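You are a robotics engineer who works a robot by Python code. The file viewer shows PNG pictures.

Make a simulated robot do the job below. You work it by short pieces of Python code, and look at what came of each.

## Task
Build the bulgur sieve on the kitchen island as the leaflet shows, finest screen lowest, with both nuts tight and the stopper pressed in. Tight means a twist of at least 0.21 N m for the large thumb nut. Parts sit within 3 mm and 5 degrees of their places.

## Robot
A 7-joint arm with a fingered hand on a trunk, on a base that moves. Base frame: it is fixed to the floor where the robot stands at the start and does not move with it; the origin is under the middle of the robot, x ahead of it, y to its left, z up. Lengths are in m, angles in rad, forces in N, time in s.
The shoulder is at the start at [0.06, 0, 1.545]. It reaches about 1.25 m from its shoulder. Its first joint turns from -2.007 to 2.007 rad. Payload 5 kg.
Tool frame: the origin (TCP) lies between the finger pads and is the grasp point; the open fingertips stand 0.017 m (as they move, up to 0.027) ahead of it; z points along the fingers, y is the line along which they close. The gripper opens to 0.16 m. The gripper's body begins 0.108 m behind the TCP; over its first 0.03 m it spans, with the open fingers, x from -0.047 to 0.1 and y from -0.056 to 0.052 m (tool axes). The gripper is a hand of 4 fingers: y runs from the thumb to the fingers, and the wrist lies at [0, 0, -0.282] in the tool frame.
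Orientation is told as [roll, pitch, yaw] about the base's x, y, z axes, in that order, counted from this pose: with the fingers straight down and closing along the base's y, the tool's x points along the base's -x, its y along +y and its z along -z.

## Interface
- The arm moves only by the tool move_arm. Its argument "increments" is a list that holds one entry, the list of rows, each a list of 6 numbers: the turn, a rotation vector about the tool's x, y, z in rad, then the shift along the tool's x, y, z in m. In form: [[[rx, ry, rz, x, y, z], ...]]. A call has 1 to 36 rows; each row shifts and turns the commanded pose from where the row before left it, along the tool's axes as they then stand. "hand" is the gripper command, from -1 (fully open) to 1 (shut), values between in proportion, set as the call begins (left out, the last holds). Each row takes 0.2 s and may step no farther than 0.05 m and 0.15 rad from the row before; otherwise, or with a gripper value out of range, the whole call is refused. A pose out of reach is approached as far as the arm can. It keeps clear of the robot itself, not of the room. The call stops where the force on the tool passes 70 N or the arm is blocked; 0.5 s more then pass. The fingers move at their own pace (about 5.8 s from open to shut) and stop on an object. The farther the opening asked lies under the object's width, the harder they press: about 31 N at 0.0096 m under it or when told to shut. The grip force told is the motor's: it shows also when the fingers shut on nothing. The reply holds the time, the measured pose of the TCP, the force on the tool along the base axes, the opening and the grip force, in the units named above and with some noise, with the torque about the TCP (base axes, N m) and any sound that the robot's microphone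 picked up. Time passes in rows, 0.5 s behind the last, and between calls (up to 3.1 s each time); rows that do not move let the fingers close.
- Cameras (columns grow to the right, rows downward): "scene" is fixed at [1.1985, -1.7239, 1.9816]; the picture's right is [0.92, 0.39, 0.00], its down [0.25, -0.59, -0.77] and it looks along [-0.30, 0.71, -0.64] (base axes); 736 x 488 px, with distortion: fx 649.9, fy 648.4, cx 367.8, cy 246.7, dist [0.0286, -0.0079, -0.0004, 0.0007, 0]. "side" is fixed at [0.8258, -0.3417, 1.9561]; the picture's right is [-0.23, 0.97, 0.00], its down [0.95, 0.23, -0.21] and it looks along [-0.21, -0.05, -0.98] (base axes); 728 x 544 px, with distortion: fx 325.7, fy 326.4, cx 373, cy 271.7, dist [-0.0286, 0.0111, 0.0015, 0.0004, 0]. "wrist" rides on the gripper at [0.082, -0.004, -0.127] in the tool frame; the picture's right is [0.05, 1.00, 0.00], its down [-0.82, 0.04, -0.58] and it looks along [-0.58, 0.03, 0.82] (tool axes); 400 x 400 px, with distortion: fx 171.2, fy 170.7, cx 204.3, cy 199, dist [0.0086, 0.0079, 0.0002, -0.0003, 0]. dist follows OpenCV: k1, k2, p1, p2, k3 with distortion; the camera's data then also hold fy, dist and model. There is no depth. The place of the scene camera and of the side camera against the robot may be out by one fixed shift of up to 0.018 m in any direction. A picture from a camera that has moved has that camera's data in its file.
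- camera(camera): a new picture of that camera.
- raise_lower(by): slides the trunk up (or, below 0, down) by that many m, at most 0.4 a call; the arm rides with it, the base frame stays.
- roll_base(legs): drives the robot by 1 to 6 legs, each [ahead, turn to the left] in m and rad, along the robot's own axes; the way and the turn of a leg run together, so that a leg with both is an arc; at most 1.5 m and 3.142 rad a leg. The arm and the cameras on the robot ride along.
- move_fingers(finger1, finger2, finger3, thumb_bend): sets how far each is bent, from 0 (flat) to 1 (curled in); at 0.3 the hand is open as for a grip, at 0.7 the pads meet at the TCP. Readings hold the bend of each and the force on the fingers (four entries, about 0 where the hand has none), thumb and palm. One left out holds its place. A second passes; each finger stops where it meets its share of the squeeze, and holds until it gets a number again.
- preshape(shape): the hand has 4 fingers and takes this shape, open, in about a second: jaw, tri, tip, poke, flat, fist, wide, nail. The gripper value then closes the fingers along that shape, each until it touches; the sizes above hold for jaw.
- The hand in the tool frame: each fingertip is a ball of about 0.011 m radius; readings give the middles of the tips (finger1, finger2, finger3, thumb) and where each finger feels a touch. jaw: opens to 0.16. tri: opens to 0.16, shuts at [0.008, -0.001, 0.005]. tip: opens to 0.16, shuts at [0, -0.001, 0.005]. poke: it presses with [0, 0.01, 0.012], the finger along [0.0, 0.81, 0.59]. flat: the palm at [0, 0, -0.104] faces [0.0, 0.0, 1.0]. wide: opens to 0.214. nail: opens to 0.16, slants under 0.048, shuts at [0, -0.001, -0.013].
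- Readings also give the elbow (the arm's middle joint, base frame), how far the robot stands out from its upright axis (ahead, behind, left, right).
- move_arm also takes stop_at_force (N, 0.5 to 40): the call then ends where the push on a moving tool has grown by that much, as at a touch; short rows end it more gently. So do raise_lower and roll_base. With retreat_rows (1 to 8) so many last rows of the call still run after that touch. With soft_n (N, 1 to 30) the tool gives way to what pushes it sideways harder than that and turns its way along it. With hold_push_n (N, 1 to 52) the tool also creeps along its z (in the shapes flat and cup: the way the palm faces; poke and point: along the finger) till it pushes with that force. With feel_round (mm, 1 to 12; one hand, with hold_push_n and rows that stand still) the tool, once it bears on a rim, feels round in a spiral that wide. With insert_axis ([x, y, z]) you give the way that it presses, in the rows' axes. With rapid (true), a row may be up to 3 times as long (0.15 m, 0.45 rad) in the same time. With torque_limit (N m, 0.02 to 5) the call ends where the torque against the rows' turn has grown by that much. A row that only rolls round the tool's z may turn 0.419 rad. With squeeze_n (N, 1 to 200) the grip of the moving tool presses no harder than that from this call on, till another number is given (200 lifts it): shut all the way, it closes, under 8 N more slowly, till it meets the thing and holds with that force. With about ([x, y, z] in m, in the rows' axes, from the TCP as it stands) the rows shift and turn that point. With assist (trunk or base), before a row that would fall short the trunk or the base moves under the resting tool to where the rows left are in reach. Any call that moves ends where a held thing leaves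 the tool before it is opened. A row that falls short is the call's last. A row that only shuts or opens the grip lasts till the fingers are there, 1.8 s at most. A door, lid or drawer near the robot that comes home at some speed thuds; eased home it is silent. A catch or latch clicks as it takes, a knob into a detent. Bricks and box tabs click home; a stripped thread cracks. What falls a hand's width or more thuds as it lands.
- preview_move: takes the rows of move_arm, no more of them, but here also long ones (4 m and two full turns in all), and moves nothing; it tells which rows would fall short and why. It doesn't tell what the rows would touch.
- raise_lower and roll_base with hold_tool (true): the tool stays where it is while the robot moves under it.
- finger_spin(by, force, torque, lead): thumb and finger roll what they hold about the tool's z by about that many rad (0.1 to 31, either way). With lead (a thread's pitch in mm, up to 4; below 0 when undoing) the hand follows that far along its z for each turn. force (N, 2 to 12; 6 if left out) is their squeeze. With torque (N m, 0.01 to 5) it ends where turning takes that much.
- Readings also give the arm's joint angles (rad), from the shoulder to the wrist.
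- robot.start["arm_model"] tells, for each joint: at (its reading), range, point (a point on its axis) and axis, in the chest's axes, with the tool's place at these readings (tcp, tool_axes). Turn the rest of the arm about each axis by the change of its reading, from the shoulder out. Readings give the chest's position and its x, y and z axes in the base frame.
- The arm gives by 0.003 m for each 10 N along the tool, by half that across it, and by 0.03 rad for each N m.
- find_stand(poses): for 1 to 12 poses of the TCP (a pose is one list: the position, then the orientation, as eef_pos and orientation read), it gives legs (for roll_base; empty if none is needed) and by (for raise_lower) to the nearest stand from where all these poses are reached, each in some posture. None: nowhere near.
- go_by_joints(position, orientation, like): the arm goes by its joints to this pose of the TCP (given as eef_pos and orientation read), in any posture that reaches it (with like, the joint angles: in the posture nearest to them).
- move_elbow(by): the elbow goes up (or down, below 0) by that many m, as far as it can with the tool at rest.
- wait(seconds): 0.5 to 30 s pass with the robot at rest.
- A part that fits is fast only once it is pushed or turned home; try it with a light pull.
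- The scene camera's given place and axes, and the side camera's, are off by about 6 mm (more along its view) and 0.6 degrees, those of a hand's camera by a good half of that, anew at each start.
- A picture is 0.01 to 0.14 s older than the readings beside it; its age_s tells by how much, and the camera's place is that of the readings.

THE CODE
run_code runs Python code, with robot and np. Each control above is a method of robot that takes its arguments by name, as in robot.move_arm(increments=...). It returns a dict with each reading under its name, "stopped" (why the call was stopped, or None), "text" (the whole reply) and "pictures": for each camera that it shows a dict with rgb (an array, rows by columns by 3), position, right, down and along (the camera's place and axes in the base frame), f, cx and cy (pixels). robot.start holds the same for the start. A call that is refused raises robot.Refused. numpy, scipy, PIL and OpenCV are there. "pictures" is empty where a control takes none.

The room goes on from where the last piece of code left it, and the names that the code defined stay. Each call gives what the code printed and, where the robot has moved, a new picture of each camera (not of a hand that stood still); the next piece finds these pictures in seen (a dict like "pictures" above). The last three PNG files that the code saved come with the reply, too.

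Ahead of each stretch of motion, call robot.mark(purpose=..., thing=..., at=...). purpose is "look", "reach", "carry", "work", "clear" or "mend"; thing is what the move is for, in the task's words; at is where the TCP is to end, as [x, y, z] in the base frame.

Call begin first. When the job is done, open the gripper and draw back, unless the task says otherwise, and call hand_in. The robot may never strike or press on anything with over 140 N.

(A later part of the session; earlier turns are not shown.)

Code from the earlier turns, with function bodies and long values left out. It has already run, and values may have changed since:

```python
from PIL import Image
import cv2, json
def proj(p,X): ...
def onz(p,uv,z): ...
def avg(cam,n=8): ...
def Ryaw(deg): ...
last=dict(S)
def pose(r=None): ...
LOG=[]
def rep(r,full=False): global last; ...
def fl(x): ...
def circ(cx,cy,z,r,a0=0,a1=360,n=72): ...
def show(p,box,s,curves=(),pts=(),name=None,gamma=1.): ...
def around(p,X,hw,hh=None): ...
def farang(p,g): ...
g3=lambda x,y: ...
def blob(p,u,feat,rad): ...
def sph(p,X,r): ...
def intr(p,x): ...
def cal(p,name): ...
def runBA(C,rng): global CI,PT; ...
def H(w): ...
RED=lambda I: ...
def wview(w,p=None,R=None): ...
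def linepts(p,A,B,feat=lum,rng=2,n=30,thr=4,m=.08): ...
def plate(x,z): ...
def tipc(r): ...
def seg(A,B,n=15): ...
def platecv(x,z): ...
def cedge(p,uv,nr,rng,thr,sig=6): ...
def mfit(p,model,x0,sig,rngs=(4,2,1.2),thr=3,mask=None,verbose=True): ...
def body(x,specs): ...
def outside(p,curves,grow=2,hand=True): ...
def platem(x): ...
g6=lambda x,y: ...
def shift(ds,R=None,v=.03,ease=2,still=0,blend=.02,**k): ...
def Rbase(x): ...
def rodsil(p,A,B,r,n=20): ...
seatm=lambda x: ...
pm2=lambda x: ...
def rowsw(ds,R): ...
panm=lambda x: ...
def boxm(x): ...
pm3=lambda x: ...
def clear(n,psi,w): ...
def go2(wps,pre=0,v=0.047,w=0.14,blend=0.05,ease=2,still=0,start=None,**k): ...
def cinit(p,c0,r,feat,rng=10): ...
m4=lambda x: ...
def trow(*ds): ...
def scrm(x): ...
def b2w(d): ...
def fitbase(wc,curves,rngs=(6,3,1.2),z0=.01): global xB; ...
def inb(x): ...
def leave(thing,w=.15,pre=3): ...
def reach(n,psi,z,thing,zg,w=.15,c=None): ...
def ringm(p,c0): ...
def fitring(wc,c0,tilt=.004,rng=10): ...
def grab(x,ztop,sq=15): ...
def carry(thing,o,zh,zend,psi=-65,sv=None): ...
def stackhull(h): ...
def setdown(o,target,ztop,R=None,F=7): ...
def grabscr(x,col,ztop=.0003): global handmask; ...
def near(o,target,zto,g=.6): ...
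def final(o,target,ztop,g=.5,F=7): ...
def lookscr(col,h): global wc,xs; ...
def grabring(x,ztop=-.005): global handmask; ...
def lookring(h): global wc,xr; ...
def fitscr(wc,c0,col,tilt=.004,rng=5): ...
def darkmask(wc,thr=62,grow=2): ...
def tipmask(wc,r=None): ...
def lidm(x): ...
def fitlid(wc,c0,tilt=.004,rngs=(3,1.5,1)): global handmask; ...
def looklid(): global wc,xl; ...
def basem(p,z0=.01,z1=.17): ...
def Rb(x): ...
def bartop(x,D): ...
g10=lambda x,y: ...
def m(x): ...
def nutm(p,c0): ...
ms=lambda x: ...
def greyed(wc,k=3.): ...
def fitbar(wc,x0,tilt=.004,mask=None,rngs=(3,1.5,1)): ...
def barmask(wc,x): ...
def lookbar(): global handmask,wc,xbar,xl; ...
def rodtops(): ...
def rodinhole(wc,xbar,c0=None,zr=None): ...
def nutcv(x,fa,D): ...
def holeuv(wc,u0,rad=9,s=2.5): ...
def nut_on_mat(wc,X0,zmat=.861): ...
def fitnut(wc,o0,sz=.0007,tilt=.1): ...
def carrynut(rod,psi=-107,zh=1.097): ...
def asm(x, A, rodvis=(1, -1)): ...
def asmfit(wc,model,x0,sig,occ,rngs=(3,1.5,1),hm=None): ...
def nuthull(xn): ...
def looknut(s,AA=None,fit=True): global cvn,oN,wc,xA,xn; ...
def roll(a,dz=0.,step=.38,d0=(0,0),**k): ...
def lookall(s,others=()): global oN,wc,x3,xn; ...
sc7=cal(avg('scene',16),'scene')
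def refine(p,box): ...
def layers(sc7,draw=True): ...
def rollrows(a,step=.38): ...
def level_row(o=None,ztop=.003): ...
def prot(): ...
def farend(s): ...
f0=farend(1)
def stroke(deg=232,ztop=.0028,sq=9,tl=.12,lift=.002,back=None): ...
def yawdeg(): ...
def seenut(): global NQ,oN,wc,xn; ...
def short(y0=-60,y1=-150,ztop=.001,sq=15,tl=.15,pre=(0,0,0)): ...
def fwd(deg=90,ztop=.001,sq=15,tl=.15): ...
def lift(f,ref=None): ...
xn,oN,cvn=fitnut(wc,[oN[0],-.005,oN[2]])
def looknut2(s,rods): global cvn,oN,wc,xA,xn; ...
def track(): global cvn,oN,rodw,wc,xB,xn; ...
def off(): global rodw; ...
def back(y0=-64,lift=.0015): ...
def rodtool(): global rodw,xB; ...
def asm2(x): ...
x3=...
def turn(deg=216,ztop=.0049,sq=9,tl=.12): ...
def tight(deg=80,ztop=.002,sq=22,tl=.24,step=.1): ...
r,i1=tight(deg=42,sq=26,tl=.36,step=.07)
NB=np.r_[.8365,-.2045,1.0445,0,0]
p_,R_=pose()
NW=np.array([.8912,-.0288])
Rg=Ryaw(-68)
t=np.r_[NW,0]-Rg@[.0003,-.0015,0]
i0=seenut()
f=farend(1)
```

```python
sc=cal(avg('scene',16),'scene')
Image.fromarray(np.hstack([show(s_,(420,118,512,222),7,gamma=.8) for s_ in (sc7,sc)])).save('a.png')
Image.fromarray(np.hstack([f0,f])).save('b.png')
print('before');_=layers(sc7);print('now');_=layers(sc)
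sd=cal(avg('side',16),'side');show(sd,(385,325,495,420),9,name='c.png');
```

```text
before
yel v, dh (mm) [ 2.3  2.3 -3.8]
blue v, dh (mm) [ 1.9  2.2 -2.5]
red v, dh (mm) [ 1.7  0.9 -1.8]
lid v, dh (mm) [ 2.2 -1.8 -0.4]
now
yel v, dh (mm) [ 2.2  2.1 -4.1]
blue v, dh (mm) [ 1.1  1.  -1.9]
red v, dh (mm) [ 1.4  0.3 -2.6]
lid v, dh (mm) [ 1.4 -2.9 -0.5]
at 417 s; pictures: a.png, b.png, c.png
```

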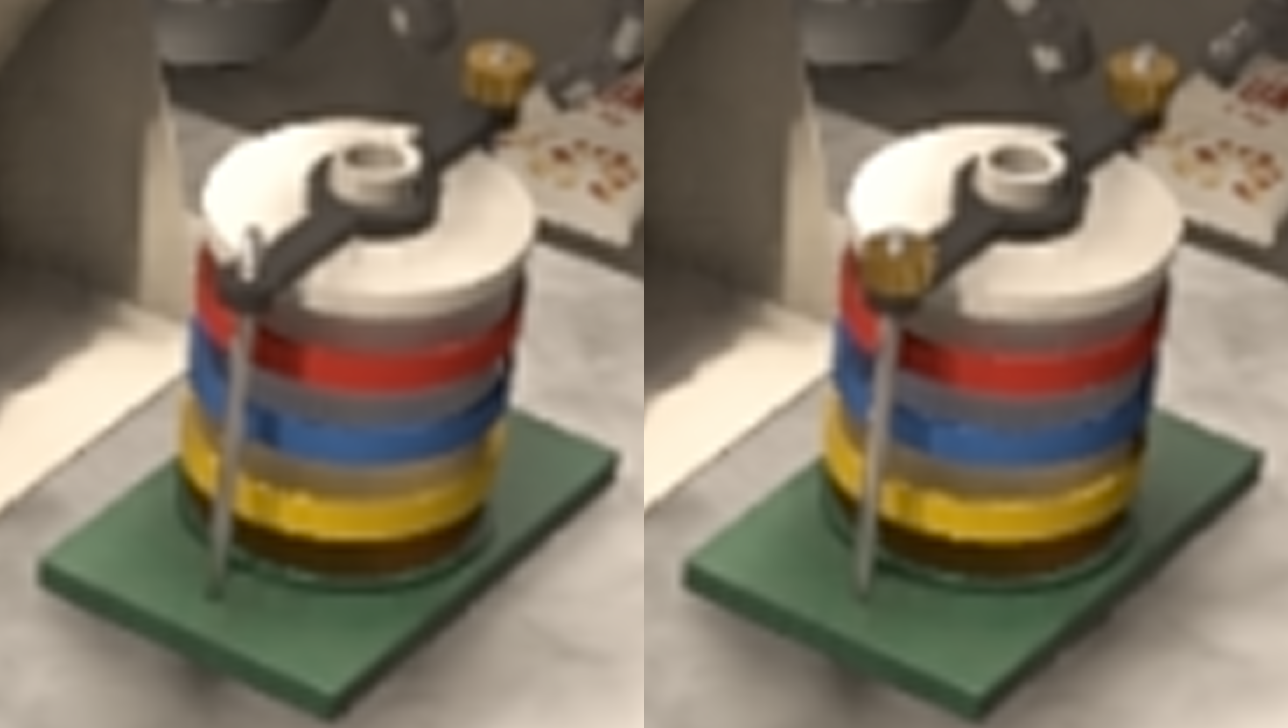

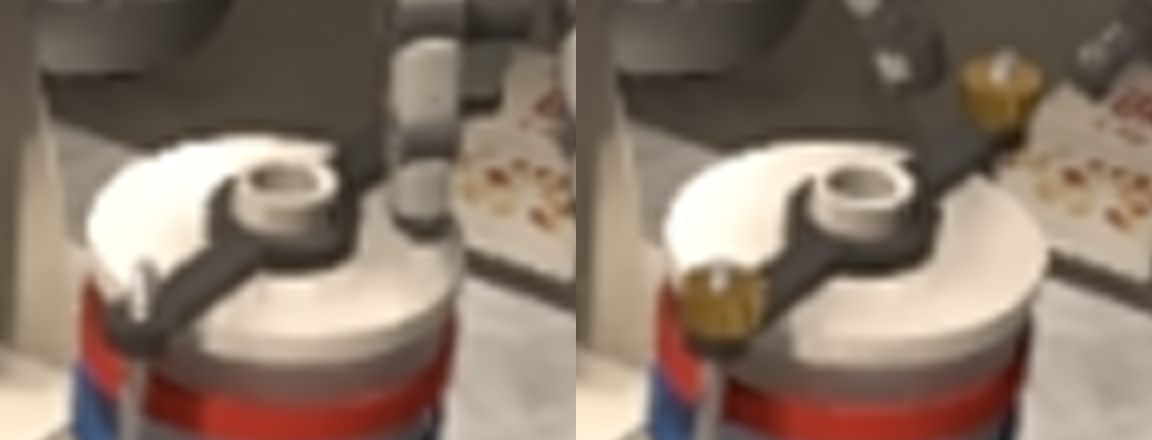

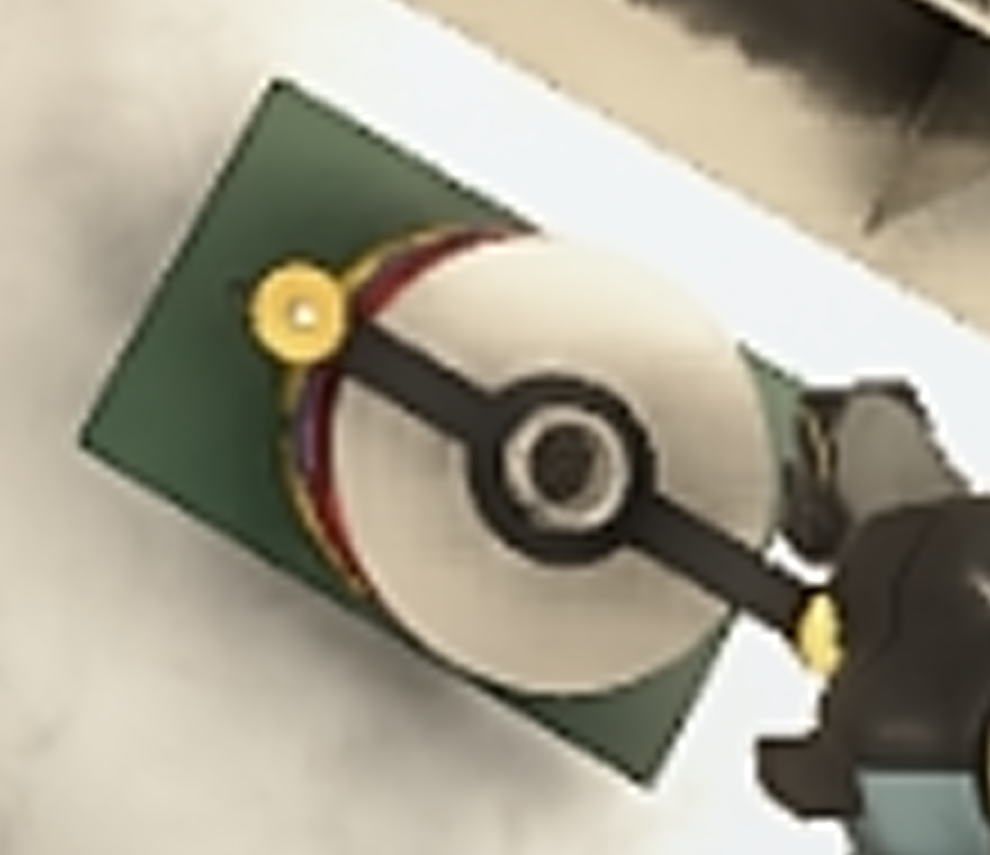

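```python
lr=level_row(oN,.003);h=[v/3 for v in lr]
r=rep(robot.move_arm(increments=[[h]*3],hand=H(.038)))
i0=seenut()
robot.mark(purpose='work',thing='first thumb nut',at=[float(xn[0]),float(xn[1]),1.046])
r,i1=tight(deg=50,sq=26,tl=.36,step=.07);prot();Image.fromarray(np.hstack([i0,i1,farend(1)])).save('a.png')
```

```text
t 418.0 p [0.892, -0.0271, 1.0466] o [ -0.1  -0.3 -68.1] F [-1.2, 0.0, 0.2] M [0.02, 0.02, 0.02] w 0.0376 g 0.0 ff [0.1, 0.0, 0.0, 0.1, 0.0, 0.1] stop None
   q [-0.939, 1.126, 0.119, 1.538, -0.237, 0.492, 0.028] elb [0.6516, -0.1158, 1.7174] ["joints allow a turn about the tool's z of: [3.84, -3.665]"]
nut [ 0.8902 -0.0295  1.0433] in tool [-0.0015 -0.0026  0.0033] n 62 /66
o [-0.0013 -0.0026  0.003 ]
t 422.7 p [0.8909, -0.0282, 1.0474] o [   0.1    0.1 -117.3] F [0.1, 0.7, -0.4] M [0.01, -0.05, 0.53] w 0.0219 g 25.4 ff [0.0, 27.0, 0.0, 0.1, 26.7, 0.0] stop None
   q [-1.051, 1.121, -0.045, 1.543, 0.093, 0.478, 0.637] elb [0.6405, -0.0705, 1.7205] ['mean force: [0.05, -0.29, -0.07]', 'touch: [-, [-0.0005, 0.0144, 0.0059], -, [0.0011, -0.0137, 0.0036]]', "joints allow a turn about the tool's z of: [2.967, -4.538]"]
nut [ 0.89   -0.027   1.0448] in tool [ 0.0006 -0.0013  0.0026] n 55 /66
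protrusion mm 8.17 10
at 423 s; pictures: scene, wrist, side, a.png
```

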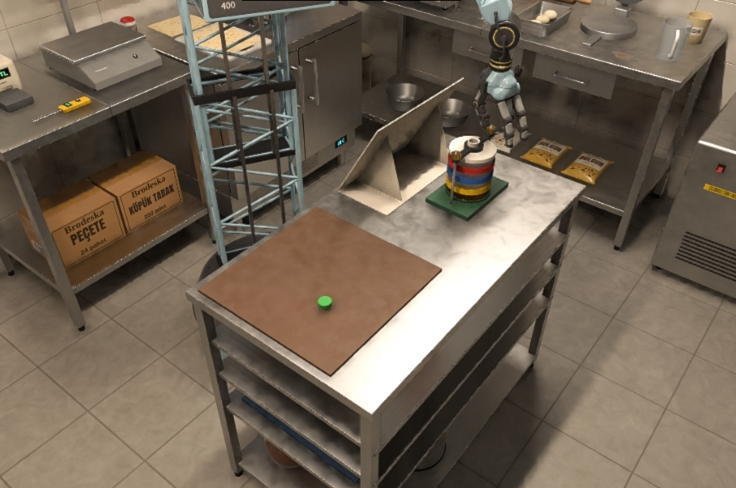

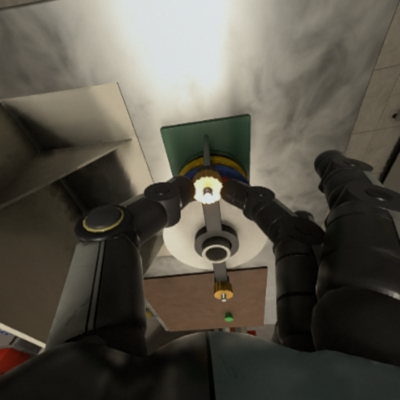

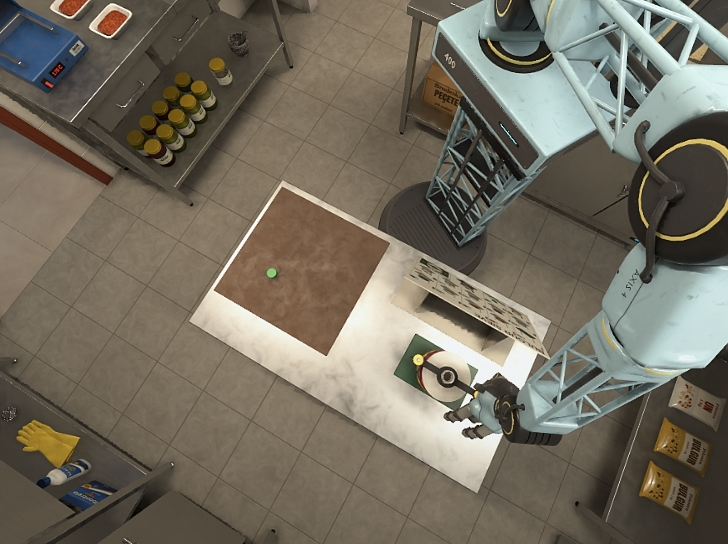

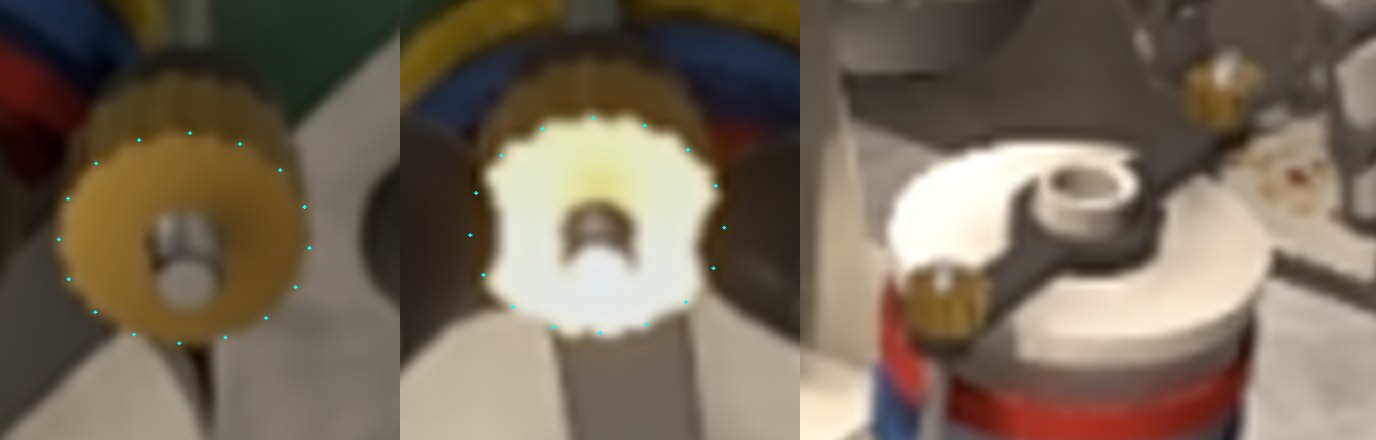

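```python
print(last['text'])
NA=np.r_[.890,-.028,1.0445,0,0]
r=leave('first thumb nut',w=.044,pre=2)
ST=np.array([.680,-.723,.884])
r=reach(None,-107,.915,'green stopper',.884,w=.052,c=ST)
wc=wview(avg('wrist',12));show(wc,(150,120,270,230),8,[circ(*ST,.017)],name='a.png',gamma=.8);
f=farend(1);Image.fromarray(np.hstack([f0,f])).save('b.png')
```

```text
clock: 422.7
eef_pos: [0.8909, -0.0282, 1.0474]
orientation: [0.001, 0.001, -2.048]
force: [0.1, 0.7, -0.4]
mean force: [0.05, -0.29, -0.07]
moment: [0.01, -0.05, 0.53]
grip_width: 0.0219
grasp_force: 25.4
shape: tip
bend: [0.27, 0.65, 0.27, 0.65]
finger forces: [0.0, 27.0, 0.0, 0.1, 26.7, 0.0]
fingertips: [[0.0298, 0.0951, 0.0045], [0.0004, 0.0207, 0.0055], [-0.0306, 0.095, 0.0037], [-0.0004, -0.0216, 0.004]]
touch: [-, [-0.0005, 0.0144, 0.0059], -, [0.0011, -0.0137, 0.0036]]
joint angles: [-1.051, 1.121, -0.045, 1.543, 0.093, 0.478, 0.637]
elbow: [0.6405, -0.0705, 1.7205]
joints allow a turn about the tool's z of: [2.967, -4.538]
trunk travel left (down, up): [-0.895, 0.095]
robot x, y, heading: [0.1484, -0.1497, -0.787]
stands out: [0.552, 0.31, 0.716, 0.35]
chest position: [0.1478, -0.1492, 1.5399]
chest axes: [[0.7042, -0.71, -0.0002], [0.71, 0.7042, -0.0004], [0.0004, 0.0002, 1.0]]
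t 424.3 p [0.8911, -0.0279, 1.0473] o [   0.1    0.1 -117.9] F [-0.6, -0.1, 0.2] M [-0.01, 0.04, 0.01] w 0.0449 g 0.1 ff [0.0, 0.1, 0.0, 0.0, 0.1, 0.0] stop None
   q [-1.052, 1.122, -0.049, 1.541, 0.096, 0.48, 0.644] elb [0.6438, -0.0728, 1.7167] ['mean force: [-0.03, -0.41, -0.38]', "joints allow a turn about the tool's z of: [2.967, -4.538]"]
t 429.4 p [0.6811, -0.7234, 0.9164] o [  -0.1    0.3 -107.4] F [0.3, -0.5, -0.7] M [-0.03, -0.02, 0.0] w 0.0524 g 0.0 ff [0.0, 0.1, 0.0, 0.0, 0.0, 0.0] stop None
   q [0.105, 1.365, 0.099, 1.361, -0.225, 0.428, -0.365] elb [0.5048, -0.576, 1.6042] ["joints allow a turn about the tool's z of: [4.189, -3.142]"]
at 429 s; pictures: scene, wrist, side, a.png, b.png
```

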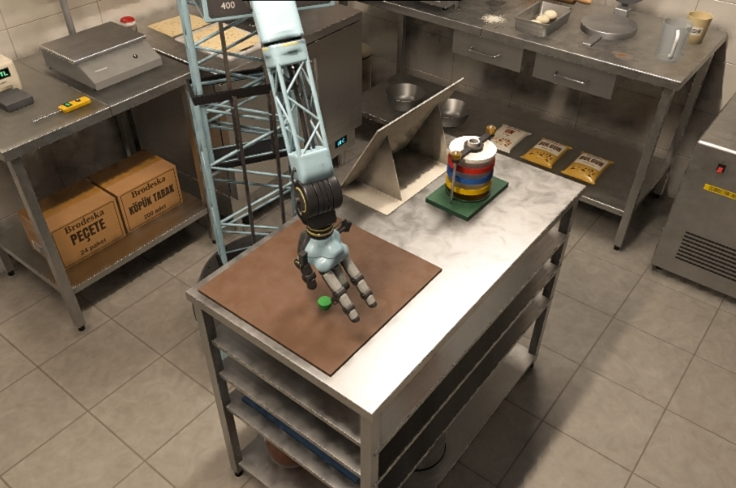

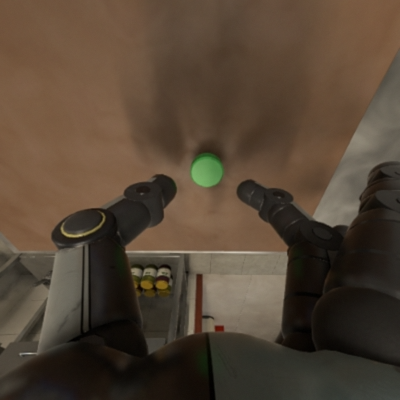

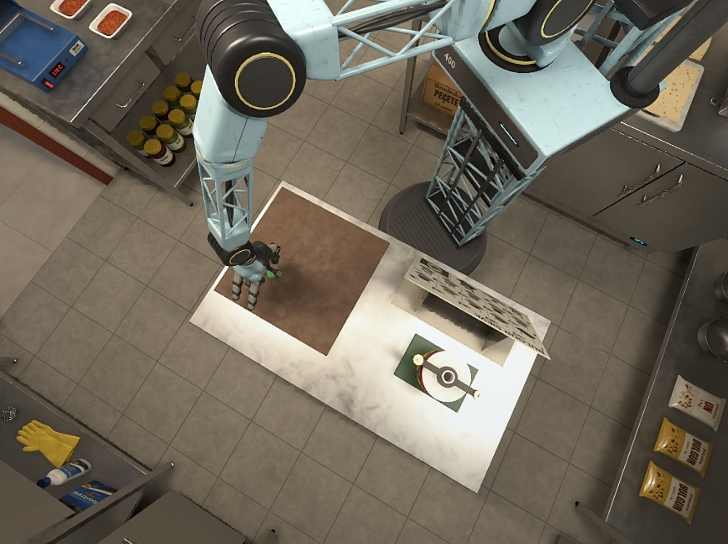

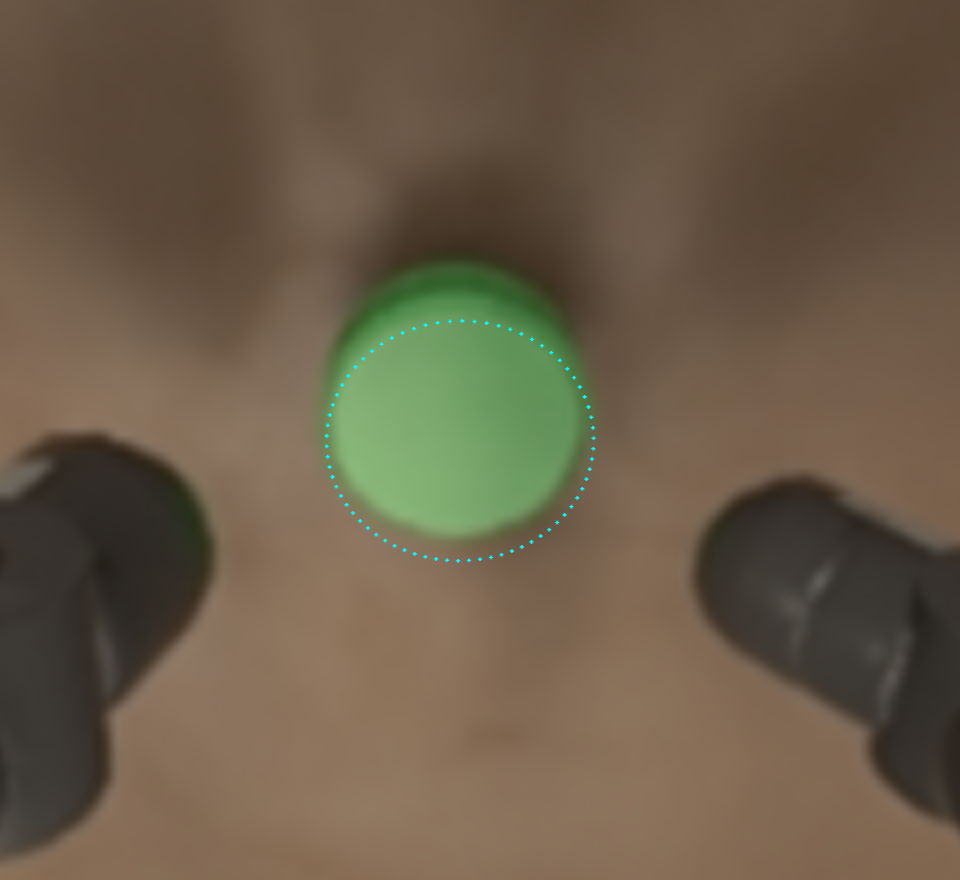

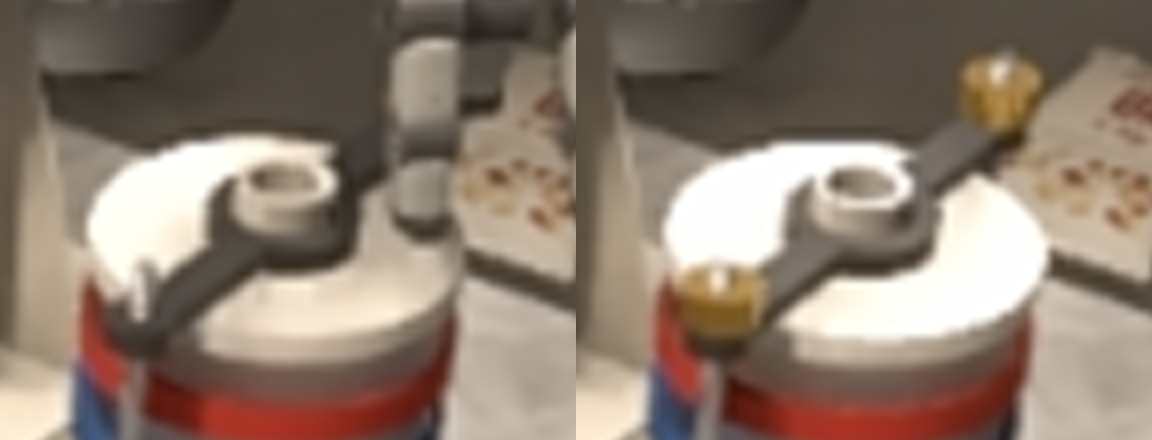

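```python
sc=cal(avg('scene',16),'scene')
def stcv(p,x,r_,hh,inner=False):
    fa=farang(p,x)
    L=[(r_,0,fa-85,fa+85,40),(r_,-hh,fa+95,fa+265,40)]+([(r_,0,fa+120,fa+240,20)] if inner else [])
    return body(np.r_[x[:5]],L)
c0=onz(wc,np.array([150+457/8-.5,120+416/8-.5]),.884)[0]
x,E=mfit(wc,lambda x:stcv(wc,np.r_[x[:2],.884,0,0],x[2],x[3]),[*c0[:2],.017,.009],[.003,.003,.001,.003],rngs=(2,1.5,1))
XS=np.r_[x[:2],.884,0,0];SD=x[2:].copy();p_,R_=pose();print('in tool',R_.T@(XS[:3]-p_))
fa=farang(sc,XS)
ms=lambda y:stcv(sc,np.r_[y[:2],y[2],0,0],y[3],y[4],True)+[circ(y[0],y[1],.861,y[5],fa+125,fa+235,14)]
y,E=mfit(sc,ms,[*XS[:2],.884,SD[0],SD[1],.0125],[.004,.004,.004,.0005,.002,.0005],rngs=(1.5,1,.8))
b=around(sc,XS[:3]-[0,0,.01],13)
Image.fromarray(np.hstack([show(sc,b,20,gamma=.8),show(sc,b,20,ms(y),gamma=.8),show(wc,(181,144,233,196),10,stcv(wc,XS,*SD,True),gamma=.8)])).save('a.png')
```

```text
fit [ 0.6799 -0.7206  0.0152  0.0189] sd [0.07 0.14 0.09 0.67] n 70 / 80 med px 0.11
in tool [ 0.0021 -0.0019  0.0324]
fit [ 0.6751 -0.7233  0.8809  0.0165  0.015   0.0124] sd [0.32 0.56 0.64 0.12 0.37 0.47] n 107 / 114 med px 0.19
at 429 s; pictures: a.png
```

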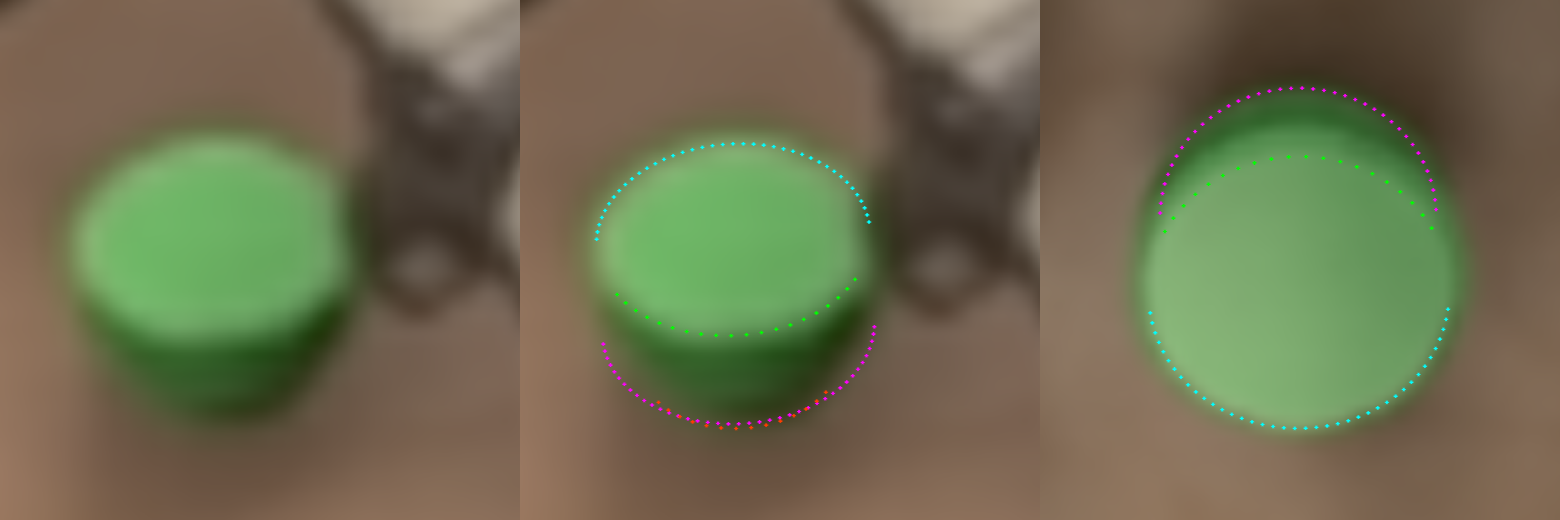

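```python
def stuv(wc,u0,hw=26):
    im=show(wc,(u0[0]-hw,u0[1]-hw,u0[0]+hw,u0[1]+hw),8).astype(float);x0,y0=int(round(u0[0]-hw)),int(round(u0[1]-hw))
    g=(im[...,1]-im[...,0])/(im[...,1]+im[...,0]+20);m=(g>.05).astype(np.uint8)
    n,lab,st,ce=cv2.connectedComponentsWithStats(m);k=1+st[1:,4].argmax()
    u=(ce[k]+.5)/8-.5+[x0,y0];print('stopper uv',u,'size px',st[k,2:4]/8);return u
u=stuv(wc,[207,170]);XS=onz(wc,u,.8777)[0];p_,R_=pose();print(XS,R_.T@(XS-p_))
Rg=Ryaw(-107.4);t=XS-Rg@[.0003,-.002,0]
r=go2([([t[0],t[1],.8865],Rg)],v=.01,ease=2)
wc=wview(avg('wrist',12));u=stuv(wc,proj(wc,XS)[0]);XS=onz(wc,u,.8777)[0];p_,R_=pose();oS=R_.T@(XS-p_);print(XS,oS)
show(wc,(160,145,255,225),9,[circ(XS[0],XS[1],.8825,.0167),circ(XS[0],XS[1],.873,.0167)],name='a.png',gamma=.8);
```

```text
stopper uv [206.4934 169.5827] size px [34.125 35.125]
[ 0.6804 -0.7194  0.8777] [ 0.0034 -0.0018  0.0387]
t 430.9 p [0.6815, -0.7213, 0.8849] o [   0.2    0.1 -107. ] F [-0.1, -0.6, -0.3] M [-0.02, -0.03, -0.02] w 0.0524 g 0.1 ff [0.0, 0.1, 0.0, 0.1, 0.0, 0.0] stop None
   q [0.096, 1.419, 0.093, 1.323, -0.229, 0.405, -0.365] elb [0.5112, -0.5749, 1.5735] ["joints allow a turn about the tool's z of: [4.189, -3.142]"]
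stopper uv [206.9291 187.4962] size px [38.875 38.875]
[ 0.6804 -0.7201  0.8777] [ 0.0008 -0.0015  0.0072]
at 431 s; pictures: scene, wrist, side, a.png
```

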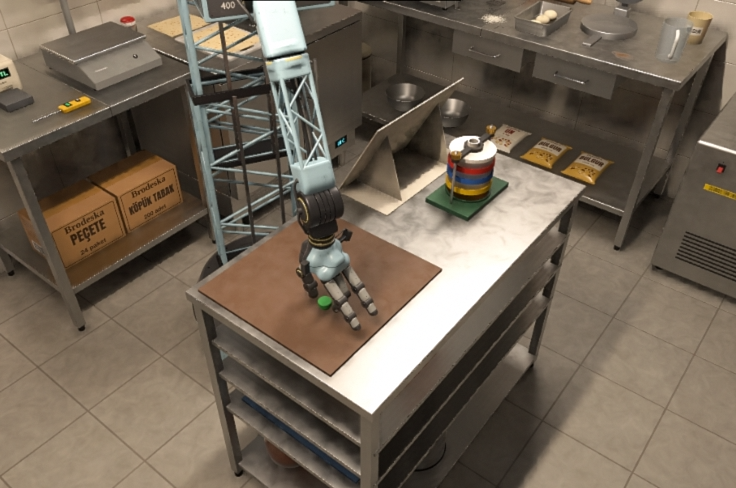

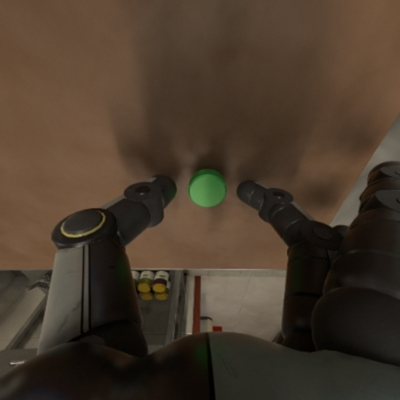

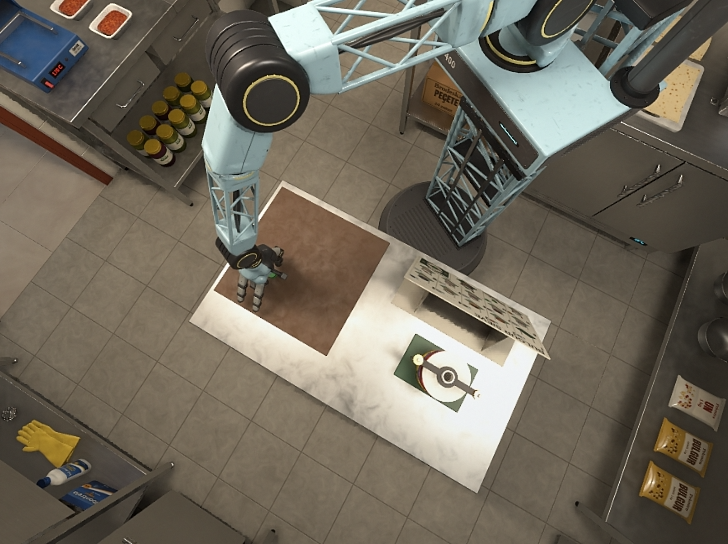

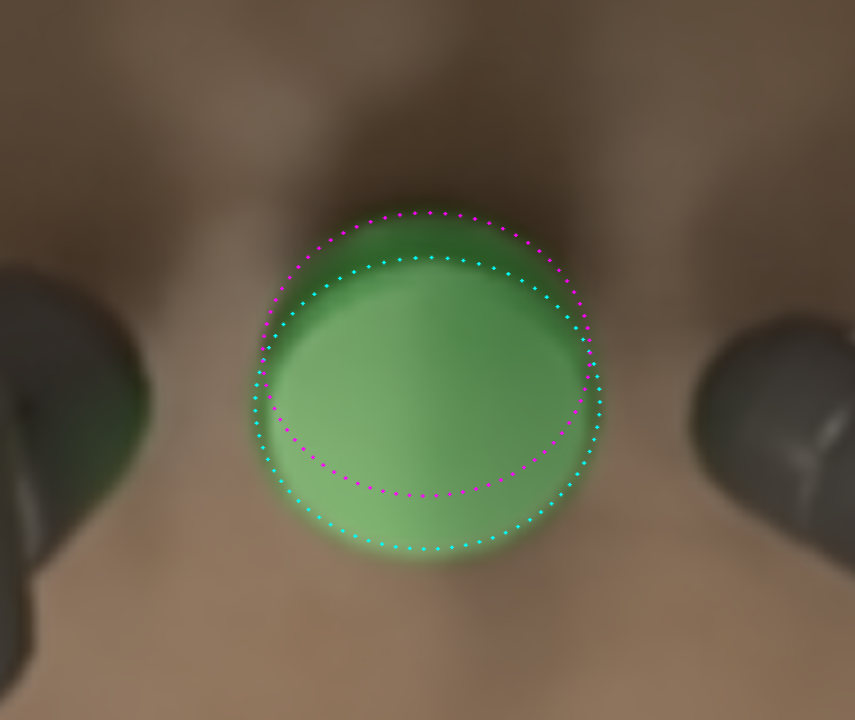

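```python
r=rep(robot.move_arm(increments=[trow([.0003,.0002,.0012])+[[0.]*6]*4],hand=1,squeeze_n=10))
wc=wview(avg('wrist',12));u=stuv(wc,u);XS=onz(wc,u,.8777)[0];p_,R_=pose();oS=R_.T@(XS-p_);print(XS,oS,r['fingertips']);ZG=p_[2]
a=show(wc,(170,155,245,225),7,gamma=.8)
assert .026<r['grip_width']<.036 and min(r['finger forces'][1],r['finger forces'][4])>4
robot.mark(purpose='carry',thing='green stopper',at=[.863,-.117,1.056])
r=rep(robot.move_arm(increments=[trow([0,0,-.004],[0,0,-.008],[0,0,-.01],[0,0,-.01])]))
wc=wview(avg('wrist',12));u=stuv(wc,u);sc=cal(avg('scene',12),'scene');p_,R_=pose()
Image.fromarray(np.hstack([a,show(wc,(170,155,245,225),7,gamma=.8),show(sc,around(sc,p_-[0,0,.01],17.5),14,gamma=.8)[:490]])).save('a.png')
```

```text
t 432.3 p [0.6799, -0.7196, 0.8837] o [   0.2    0.1 -107. ] F [-0.2, -0.1, 0.6] M [-0.01, 0.04, 0.03] w 0.0279 g 10.1 ff [0.0, 4.6, 0.0, 0.0, 4.6, 0.0] stop None
   q [0.096, 1.419, 0.093, 1.325, -0.229, 0.403, -0.365] elb [0.5089, -0.5765, 1.5725] ['mean force: [-0.23, -0.16, 0.2]', 'touch: [-, [-0.0009, 0.0159, 0.0071], -, [-0.0009, -0.0161, 0.0061]]', "joints allow a turn about the tool's z of: [4.189, -3.142]"]
stopper uv [205.4164 189.1096] size px [44.5  38.75]
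[ 0.6772 -0.719   0.8777] [-0.0002 -0.0028  0.006 ] [[0.0295, 0.122, -0.0116], [0.0007, 0.0239, 0.0059], [-0.0301, 0.1219, -0.0119], [0.0004, -0.0269, 0.0029]]
t 433.7 p [0.6807, -0.7202, 0.9151] o [   0.2   -0.1 -107. ] F [-0.6, -0.2, -1.2] M [-0.01, 0.01, 0.01] w 0.0274 g 10.1 ff [0.1, 8.3, 0.0, 0.1, 8.5, 0.1] stop None
   q [0.098, 1.361, 0.094, 1.377, -0.227, 0.408, -0.363] elb [0.5106, -0.5769, 1.6023] ['touch: [-, [-0.0007, 0.0163, 0.0078], -, [-0.0002, -0.0163, 0.0048]]', "joints allow a turn about the tool's z of: [4.189, -3.142]"]
stopper uv [205.5629 189.6781] size px [42.5   38.125]
Traceback (most recent call last):
  File "code122", line 8, in <module>
    Image.fromarray(np.hstack([a,show(wc,(170,155,245,225),7,gamma=.8),show(sc,around(sc,p_-[0,0,.01],17.5),14,gamma=.8)[:490]])).save('a.png')
                    ~~~~~~~~~^^^^^^^^^^^^^^^^^^^^^^^^^^^^^^^^^^^^^^^^^^^^^^^^^^^^^^^^^^^^^^^^^^^^^^^^^^^^^^^^^^^^^^^^^^^^^^^^^^^
ValueError: all the input array dimensions except for the concatenation axis must match exactly, but along dimension 0, the array at index 0 has size 490 and the array at index 2 has size 476
at 434 s; pictures: scene, wrist, side
```

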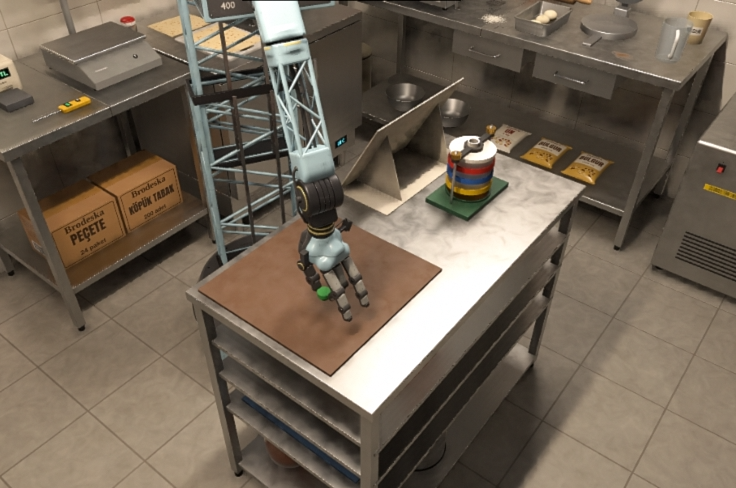

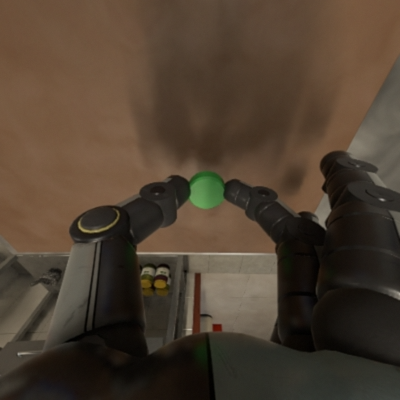

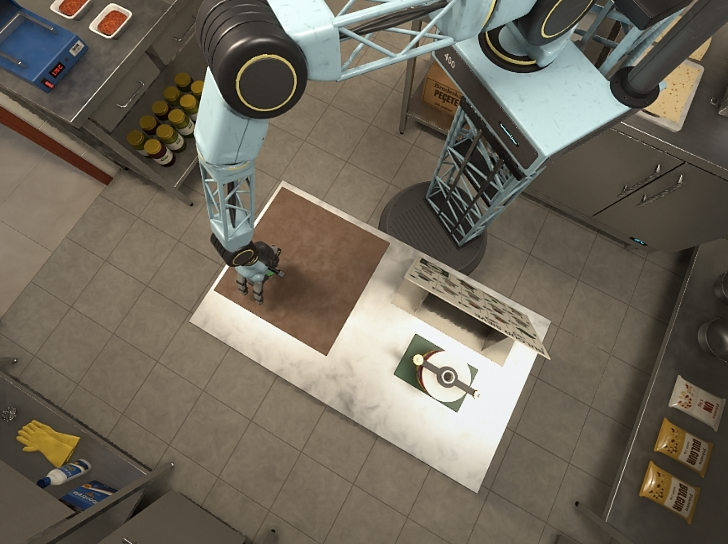

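```python
Image.fromarray(np.hstack([a,show(wc,(170,155,245,225),7,gamma=.8),show(sc,around(sc,p_-[0,0,.01],18),14,gamma=.8)[:490]])).save('a.png')
```

```text
at 434 s; pictures: a.png
```

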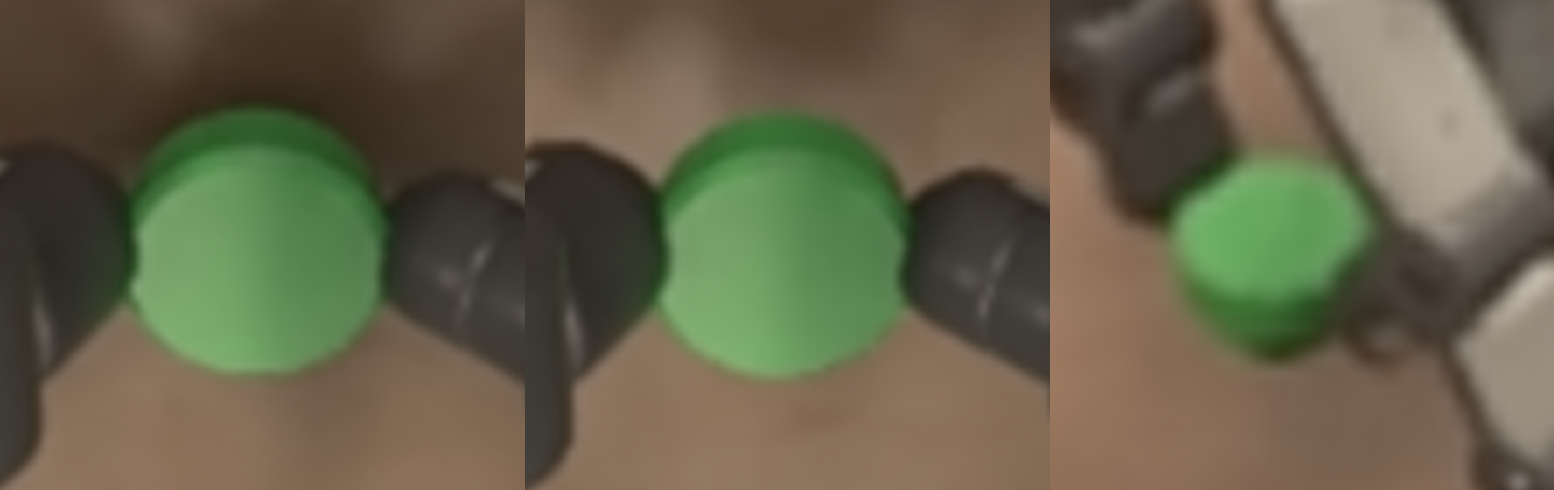

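```python
def fitst():
    global oS,XS
    p_,R_=pose();X0=p_+R_@[oS[0],oS[1],.0012];fa=farang(wc,X0)
    mm=lambda x:body(np.r_[x[:3],0,0],[(x[3],0,fa-65,fa+65,36),(x[3],-x[4],fa+120,fa+240,36),(x[3],0,fa+125,fa+235,24)])
    x,E=mfit(wc,mm,[*X0,.0167,.0095],[.003,.003,.0001,.001,.002],rngs=(2,1.5,1))
    XS=x[:3];oS=R_.T@(XS-p_);print('stopper rim in tool',oS);return mm(x)
cvs=fitst()
p_,R_=pose();Rg=Ryaw(-107);NK=np.array([.8625,-.117,1.043]);t=NK-Rg@[oS[0],oS[1],0]
r=go2([(p_+[.005,.015,.04],R_),([.80,-.33,1.11],Rg),([t[0],t[1],1.12],Rg),([t[0],t[1],1.09],Rg)],ease=3,blend=.025,v=.04)
def lookst():
    global wc,x3,cvs,NK
    wc=wview(avg('wrist',12));cvs=fitst();hull=np.vstack(body(np.r_[XS,0,0],[(.0175,.001),(.0175,-.011),(.013,-.022)]))
    x3,E=asmfit(wc,asm2,np.r_[.8635,-.117,.871,1.277,0,0,.1827,0,0,.1605,0,0,0,.1728,0,.1485,.0672],[.004]*3+[.01,.004,.004]+[.0003,.002,.002,.001,.01,.002,.002,.001,.003,.001,.0005],[hull,nuthull(NA),nuthull(NB)],hm=tipmask(wc),rngs=(5,3,1.5,1))
    NK=x3[:3]+Rbase(x3)@x3[11:14];p_,R_=pose();d=R_.T@(NK-(XS-[0,0,.0215]));print('neck',NK,'in base',x3[11:14],'bar',x3[7:11],'\nneck - plug bottom, tool mm',(d*1000).round(2));return d
d=lookst();show(wc,(90,0,330,260),4,asm2(x3)+cvs,name='a.png',gamma=.9);
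```

```text
fit [ 0.6784 -0.7207  0.9139  0.0167  0.0096] sd [0.06 0.08 0.1  0.05 0.2 ] n 91 / 96 med px 0.11
stopper rim in tool [-0.0011 -0.0021  0.0012]
t 438.4 p [0.8663, -0.1164, 1.0897] o [  -0.3   -0.1 -106.9] F [0.6, 0.1, 0.5] M [0.0, -0.03, -0.03] w 0.0274 g 10.2 ff [0.0, 8.3, 0.1, 0.1, 8.5, 0.1] stop None
   q [-0.908, 1.009, -0.01, 1.689, 0.017, 0.447, 0.393] elb [0.6304, -0.1398, 1.7693] ['touch: [-, [-0.0013, 0.0159, 0.0062], -, [-0.0009, -0.016, 0.0053]]', "joints allow a turn about the tool's z of: [3.491, -4.189]"]
fit [ 0.8638 -0.1168  1.0885  0.0171  0.0094] sd [0.08 0.2  0.1  0.15 0.77] n 63 / 96 med px 0.15
stopper rim in tool [-0.0011 -0.0023  0.0012]
fit [ 0.8612 -0.1151  0.8705  1.2806 -0.0021  0.0034  0.1827  0.0012 -0.0006  0.1592 -0.0056  0.0001  0.0007  0.1725  0.0012  0.1487  0.0669] sd [0.13 0.08 0.42 1.17 3.1  2.17 0.3  0.57 0.39 0.58 1.81 0.56 0.38 0.61 2.97 0.61 0.2 ] n 197 / 472 med px 0.1
neck [ 0.8611 -0.1145  1.0431] in base [0.0001 0.0007 0.1725] bar [ 0.0012 -0.0006  0.1592 -0.0056] 
neck - plug bottom, tool mm [ 1.51 -3.08 23.95]
at 438 s; pictures: scene, wrist, side, a.png
```

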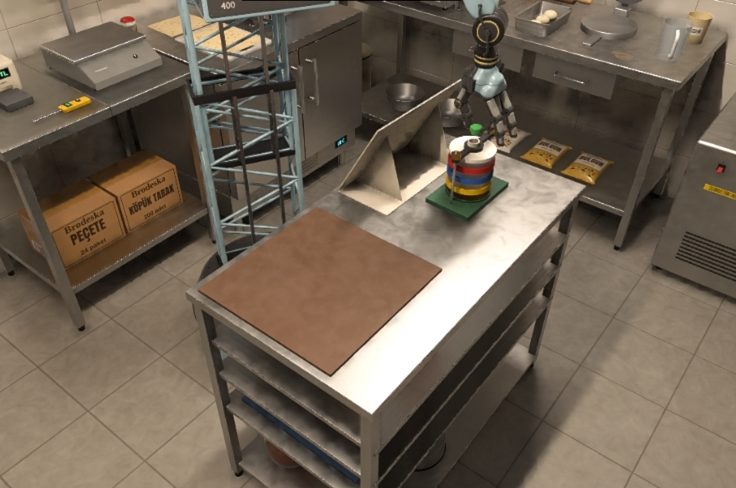

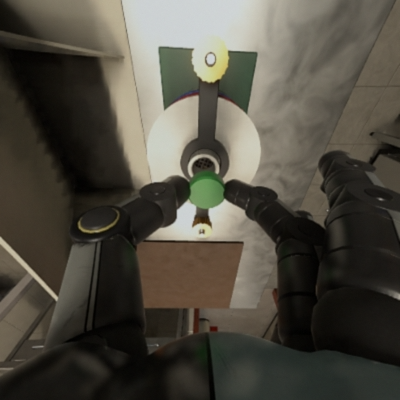

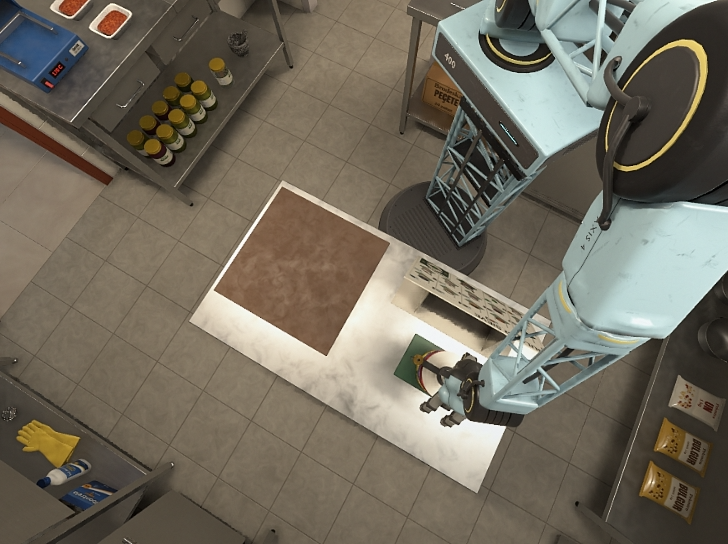

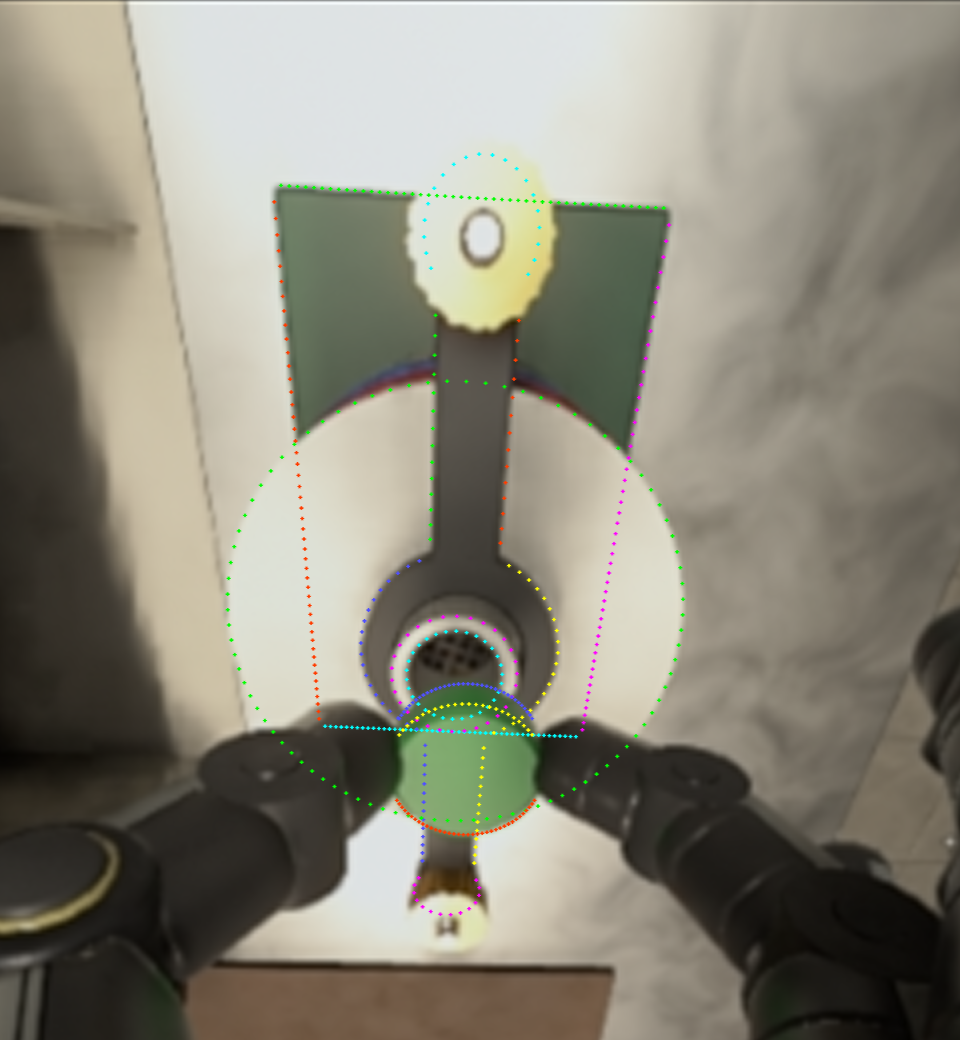

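```python
p_,R_=pose();r=go2([(p_+R_@(d-[0,0,.0045]),Ryaw(-107))],v=.007,ease=2)
d=lookst();sc=cal(avg('scene',12),'scene')
Image.fromarray(np.hstack([show(wc,(160,130,255,225),7,asm2(x3)+cvs,gamma=.9),show(sc,around(sc,NK+[0,0,.01],19),18,gamma=.8)[:665]])).save('a.png')
```

```text
t 439.8 p [0.8645, -0.1142, 1.0702] o [   0.1    0.3 -107.4] F [0.2, -0.3, 0.2] M [0.01, -0.04, 0.0] w 0.0274 g 10.1 ff [0.0, 8.2, 0.0, 0.0, 8.5, 0.0] stop None
   q [-0.911, 1.04, -0.009, 1.688, 0.023, 0.41, 0.4] elb [0.6389, -0.1381, 1.757] ['touch: [-, [-0.0008, 0.0154, 0.0079], -, [-0.0014, -0.0157, 0.0049]]', "joints allow a turn about the tool's z of: [3.491, -4.363]"]
fit [ 0.862  -0.115   1.069   0.0168  0.0107] sd [0.08 0.1  0.1  0.07 0.33] n 68 / 96 med px 0.11
stopper rim in tool [-0.0015 -0.0021  0.0012]
fit [ 0.8627 -0.1153  0.8708  1.2792  0.0019  0.0001  0.1827  0.0024 -0.0008  0.1582 -0.0036  0.0001  0.0007  0.1723 -0.0001  0.1489  0.0671] sd [0.13 0.08 0.39 1.13 2.58 2.37 0.3  0.46 0.45 0.61 1.51 0.47 0.41 0.67 2.96 0.62 0.24] n 182 / 472 med px 0.11
neck [ 0.8621 -0.1153  1.0431] in base [0.0001 0.0007 0.1723] bar [ 0.0024 -0.0008  0.1582 -0.0036] 
neck - plug bottom, tool mm [-0.27  0.18  4.41]
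at 440 s; pictures: scene, wrist, side, a.png
```

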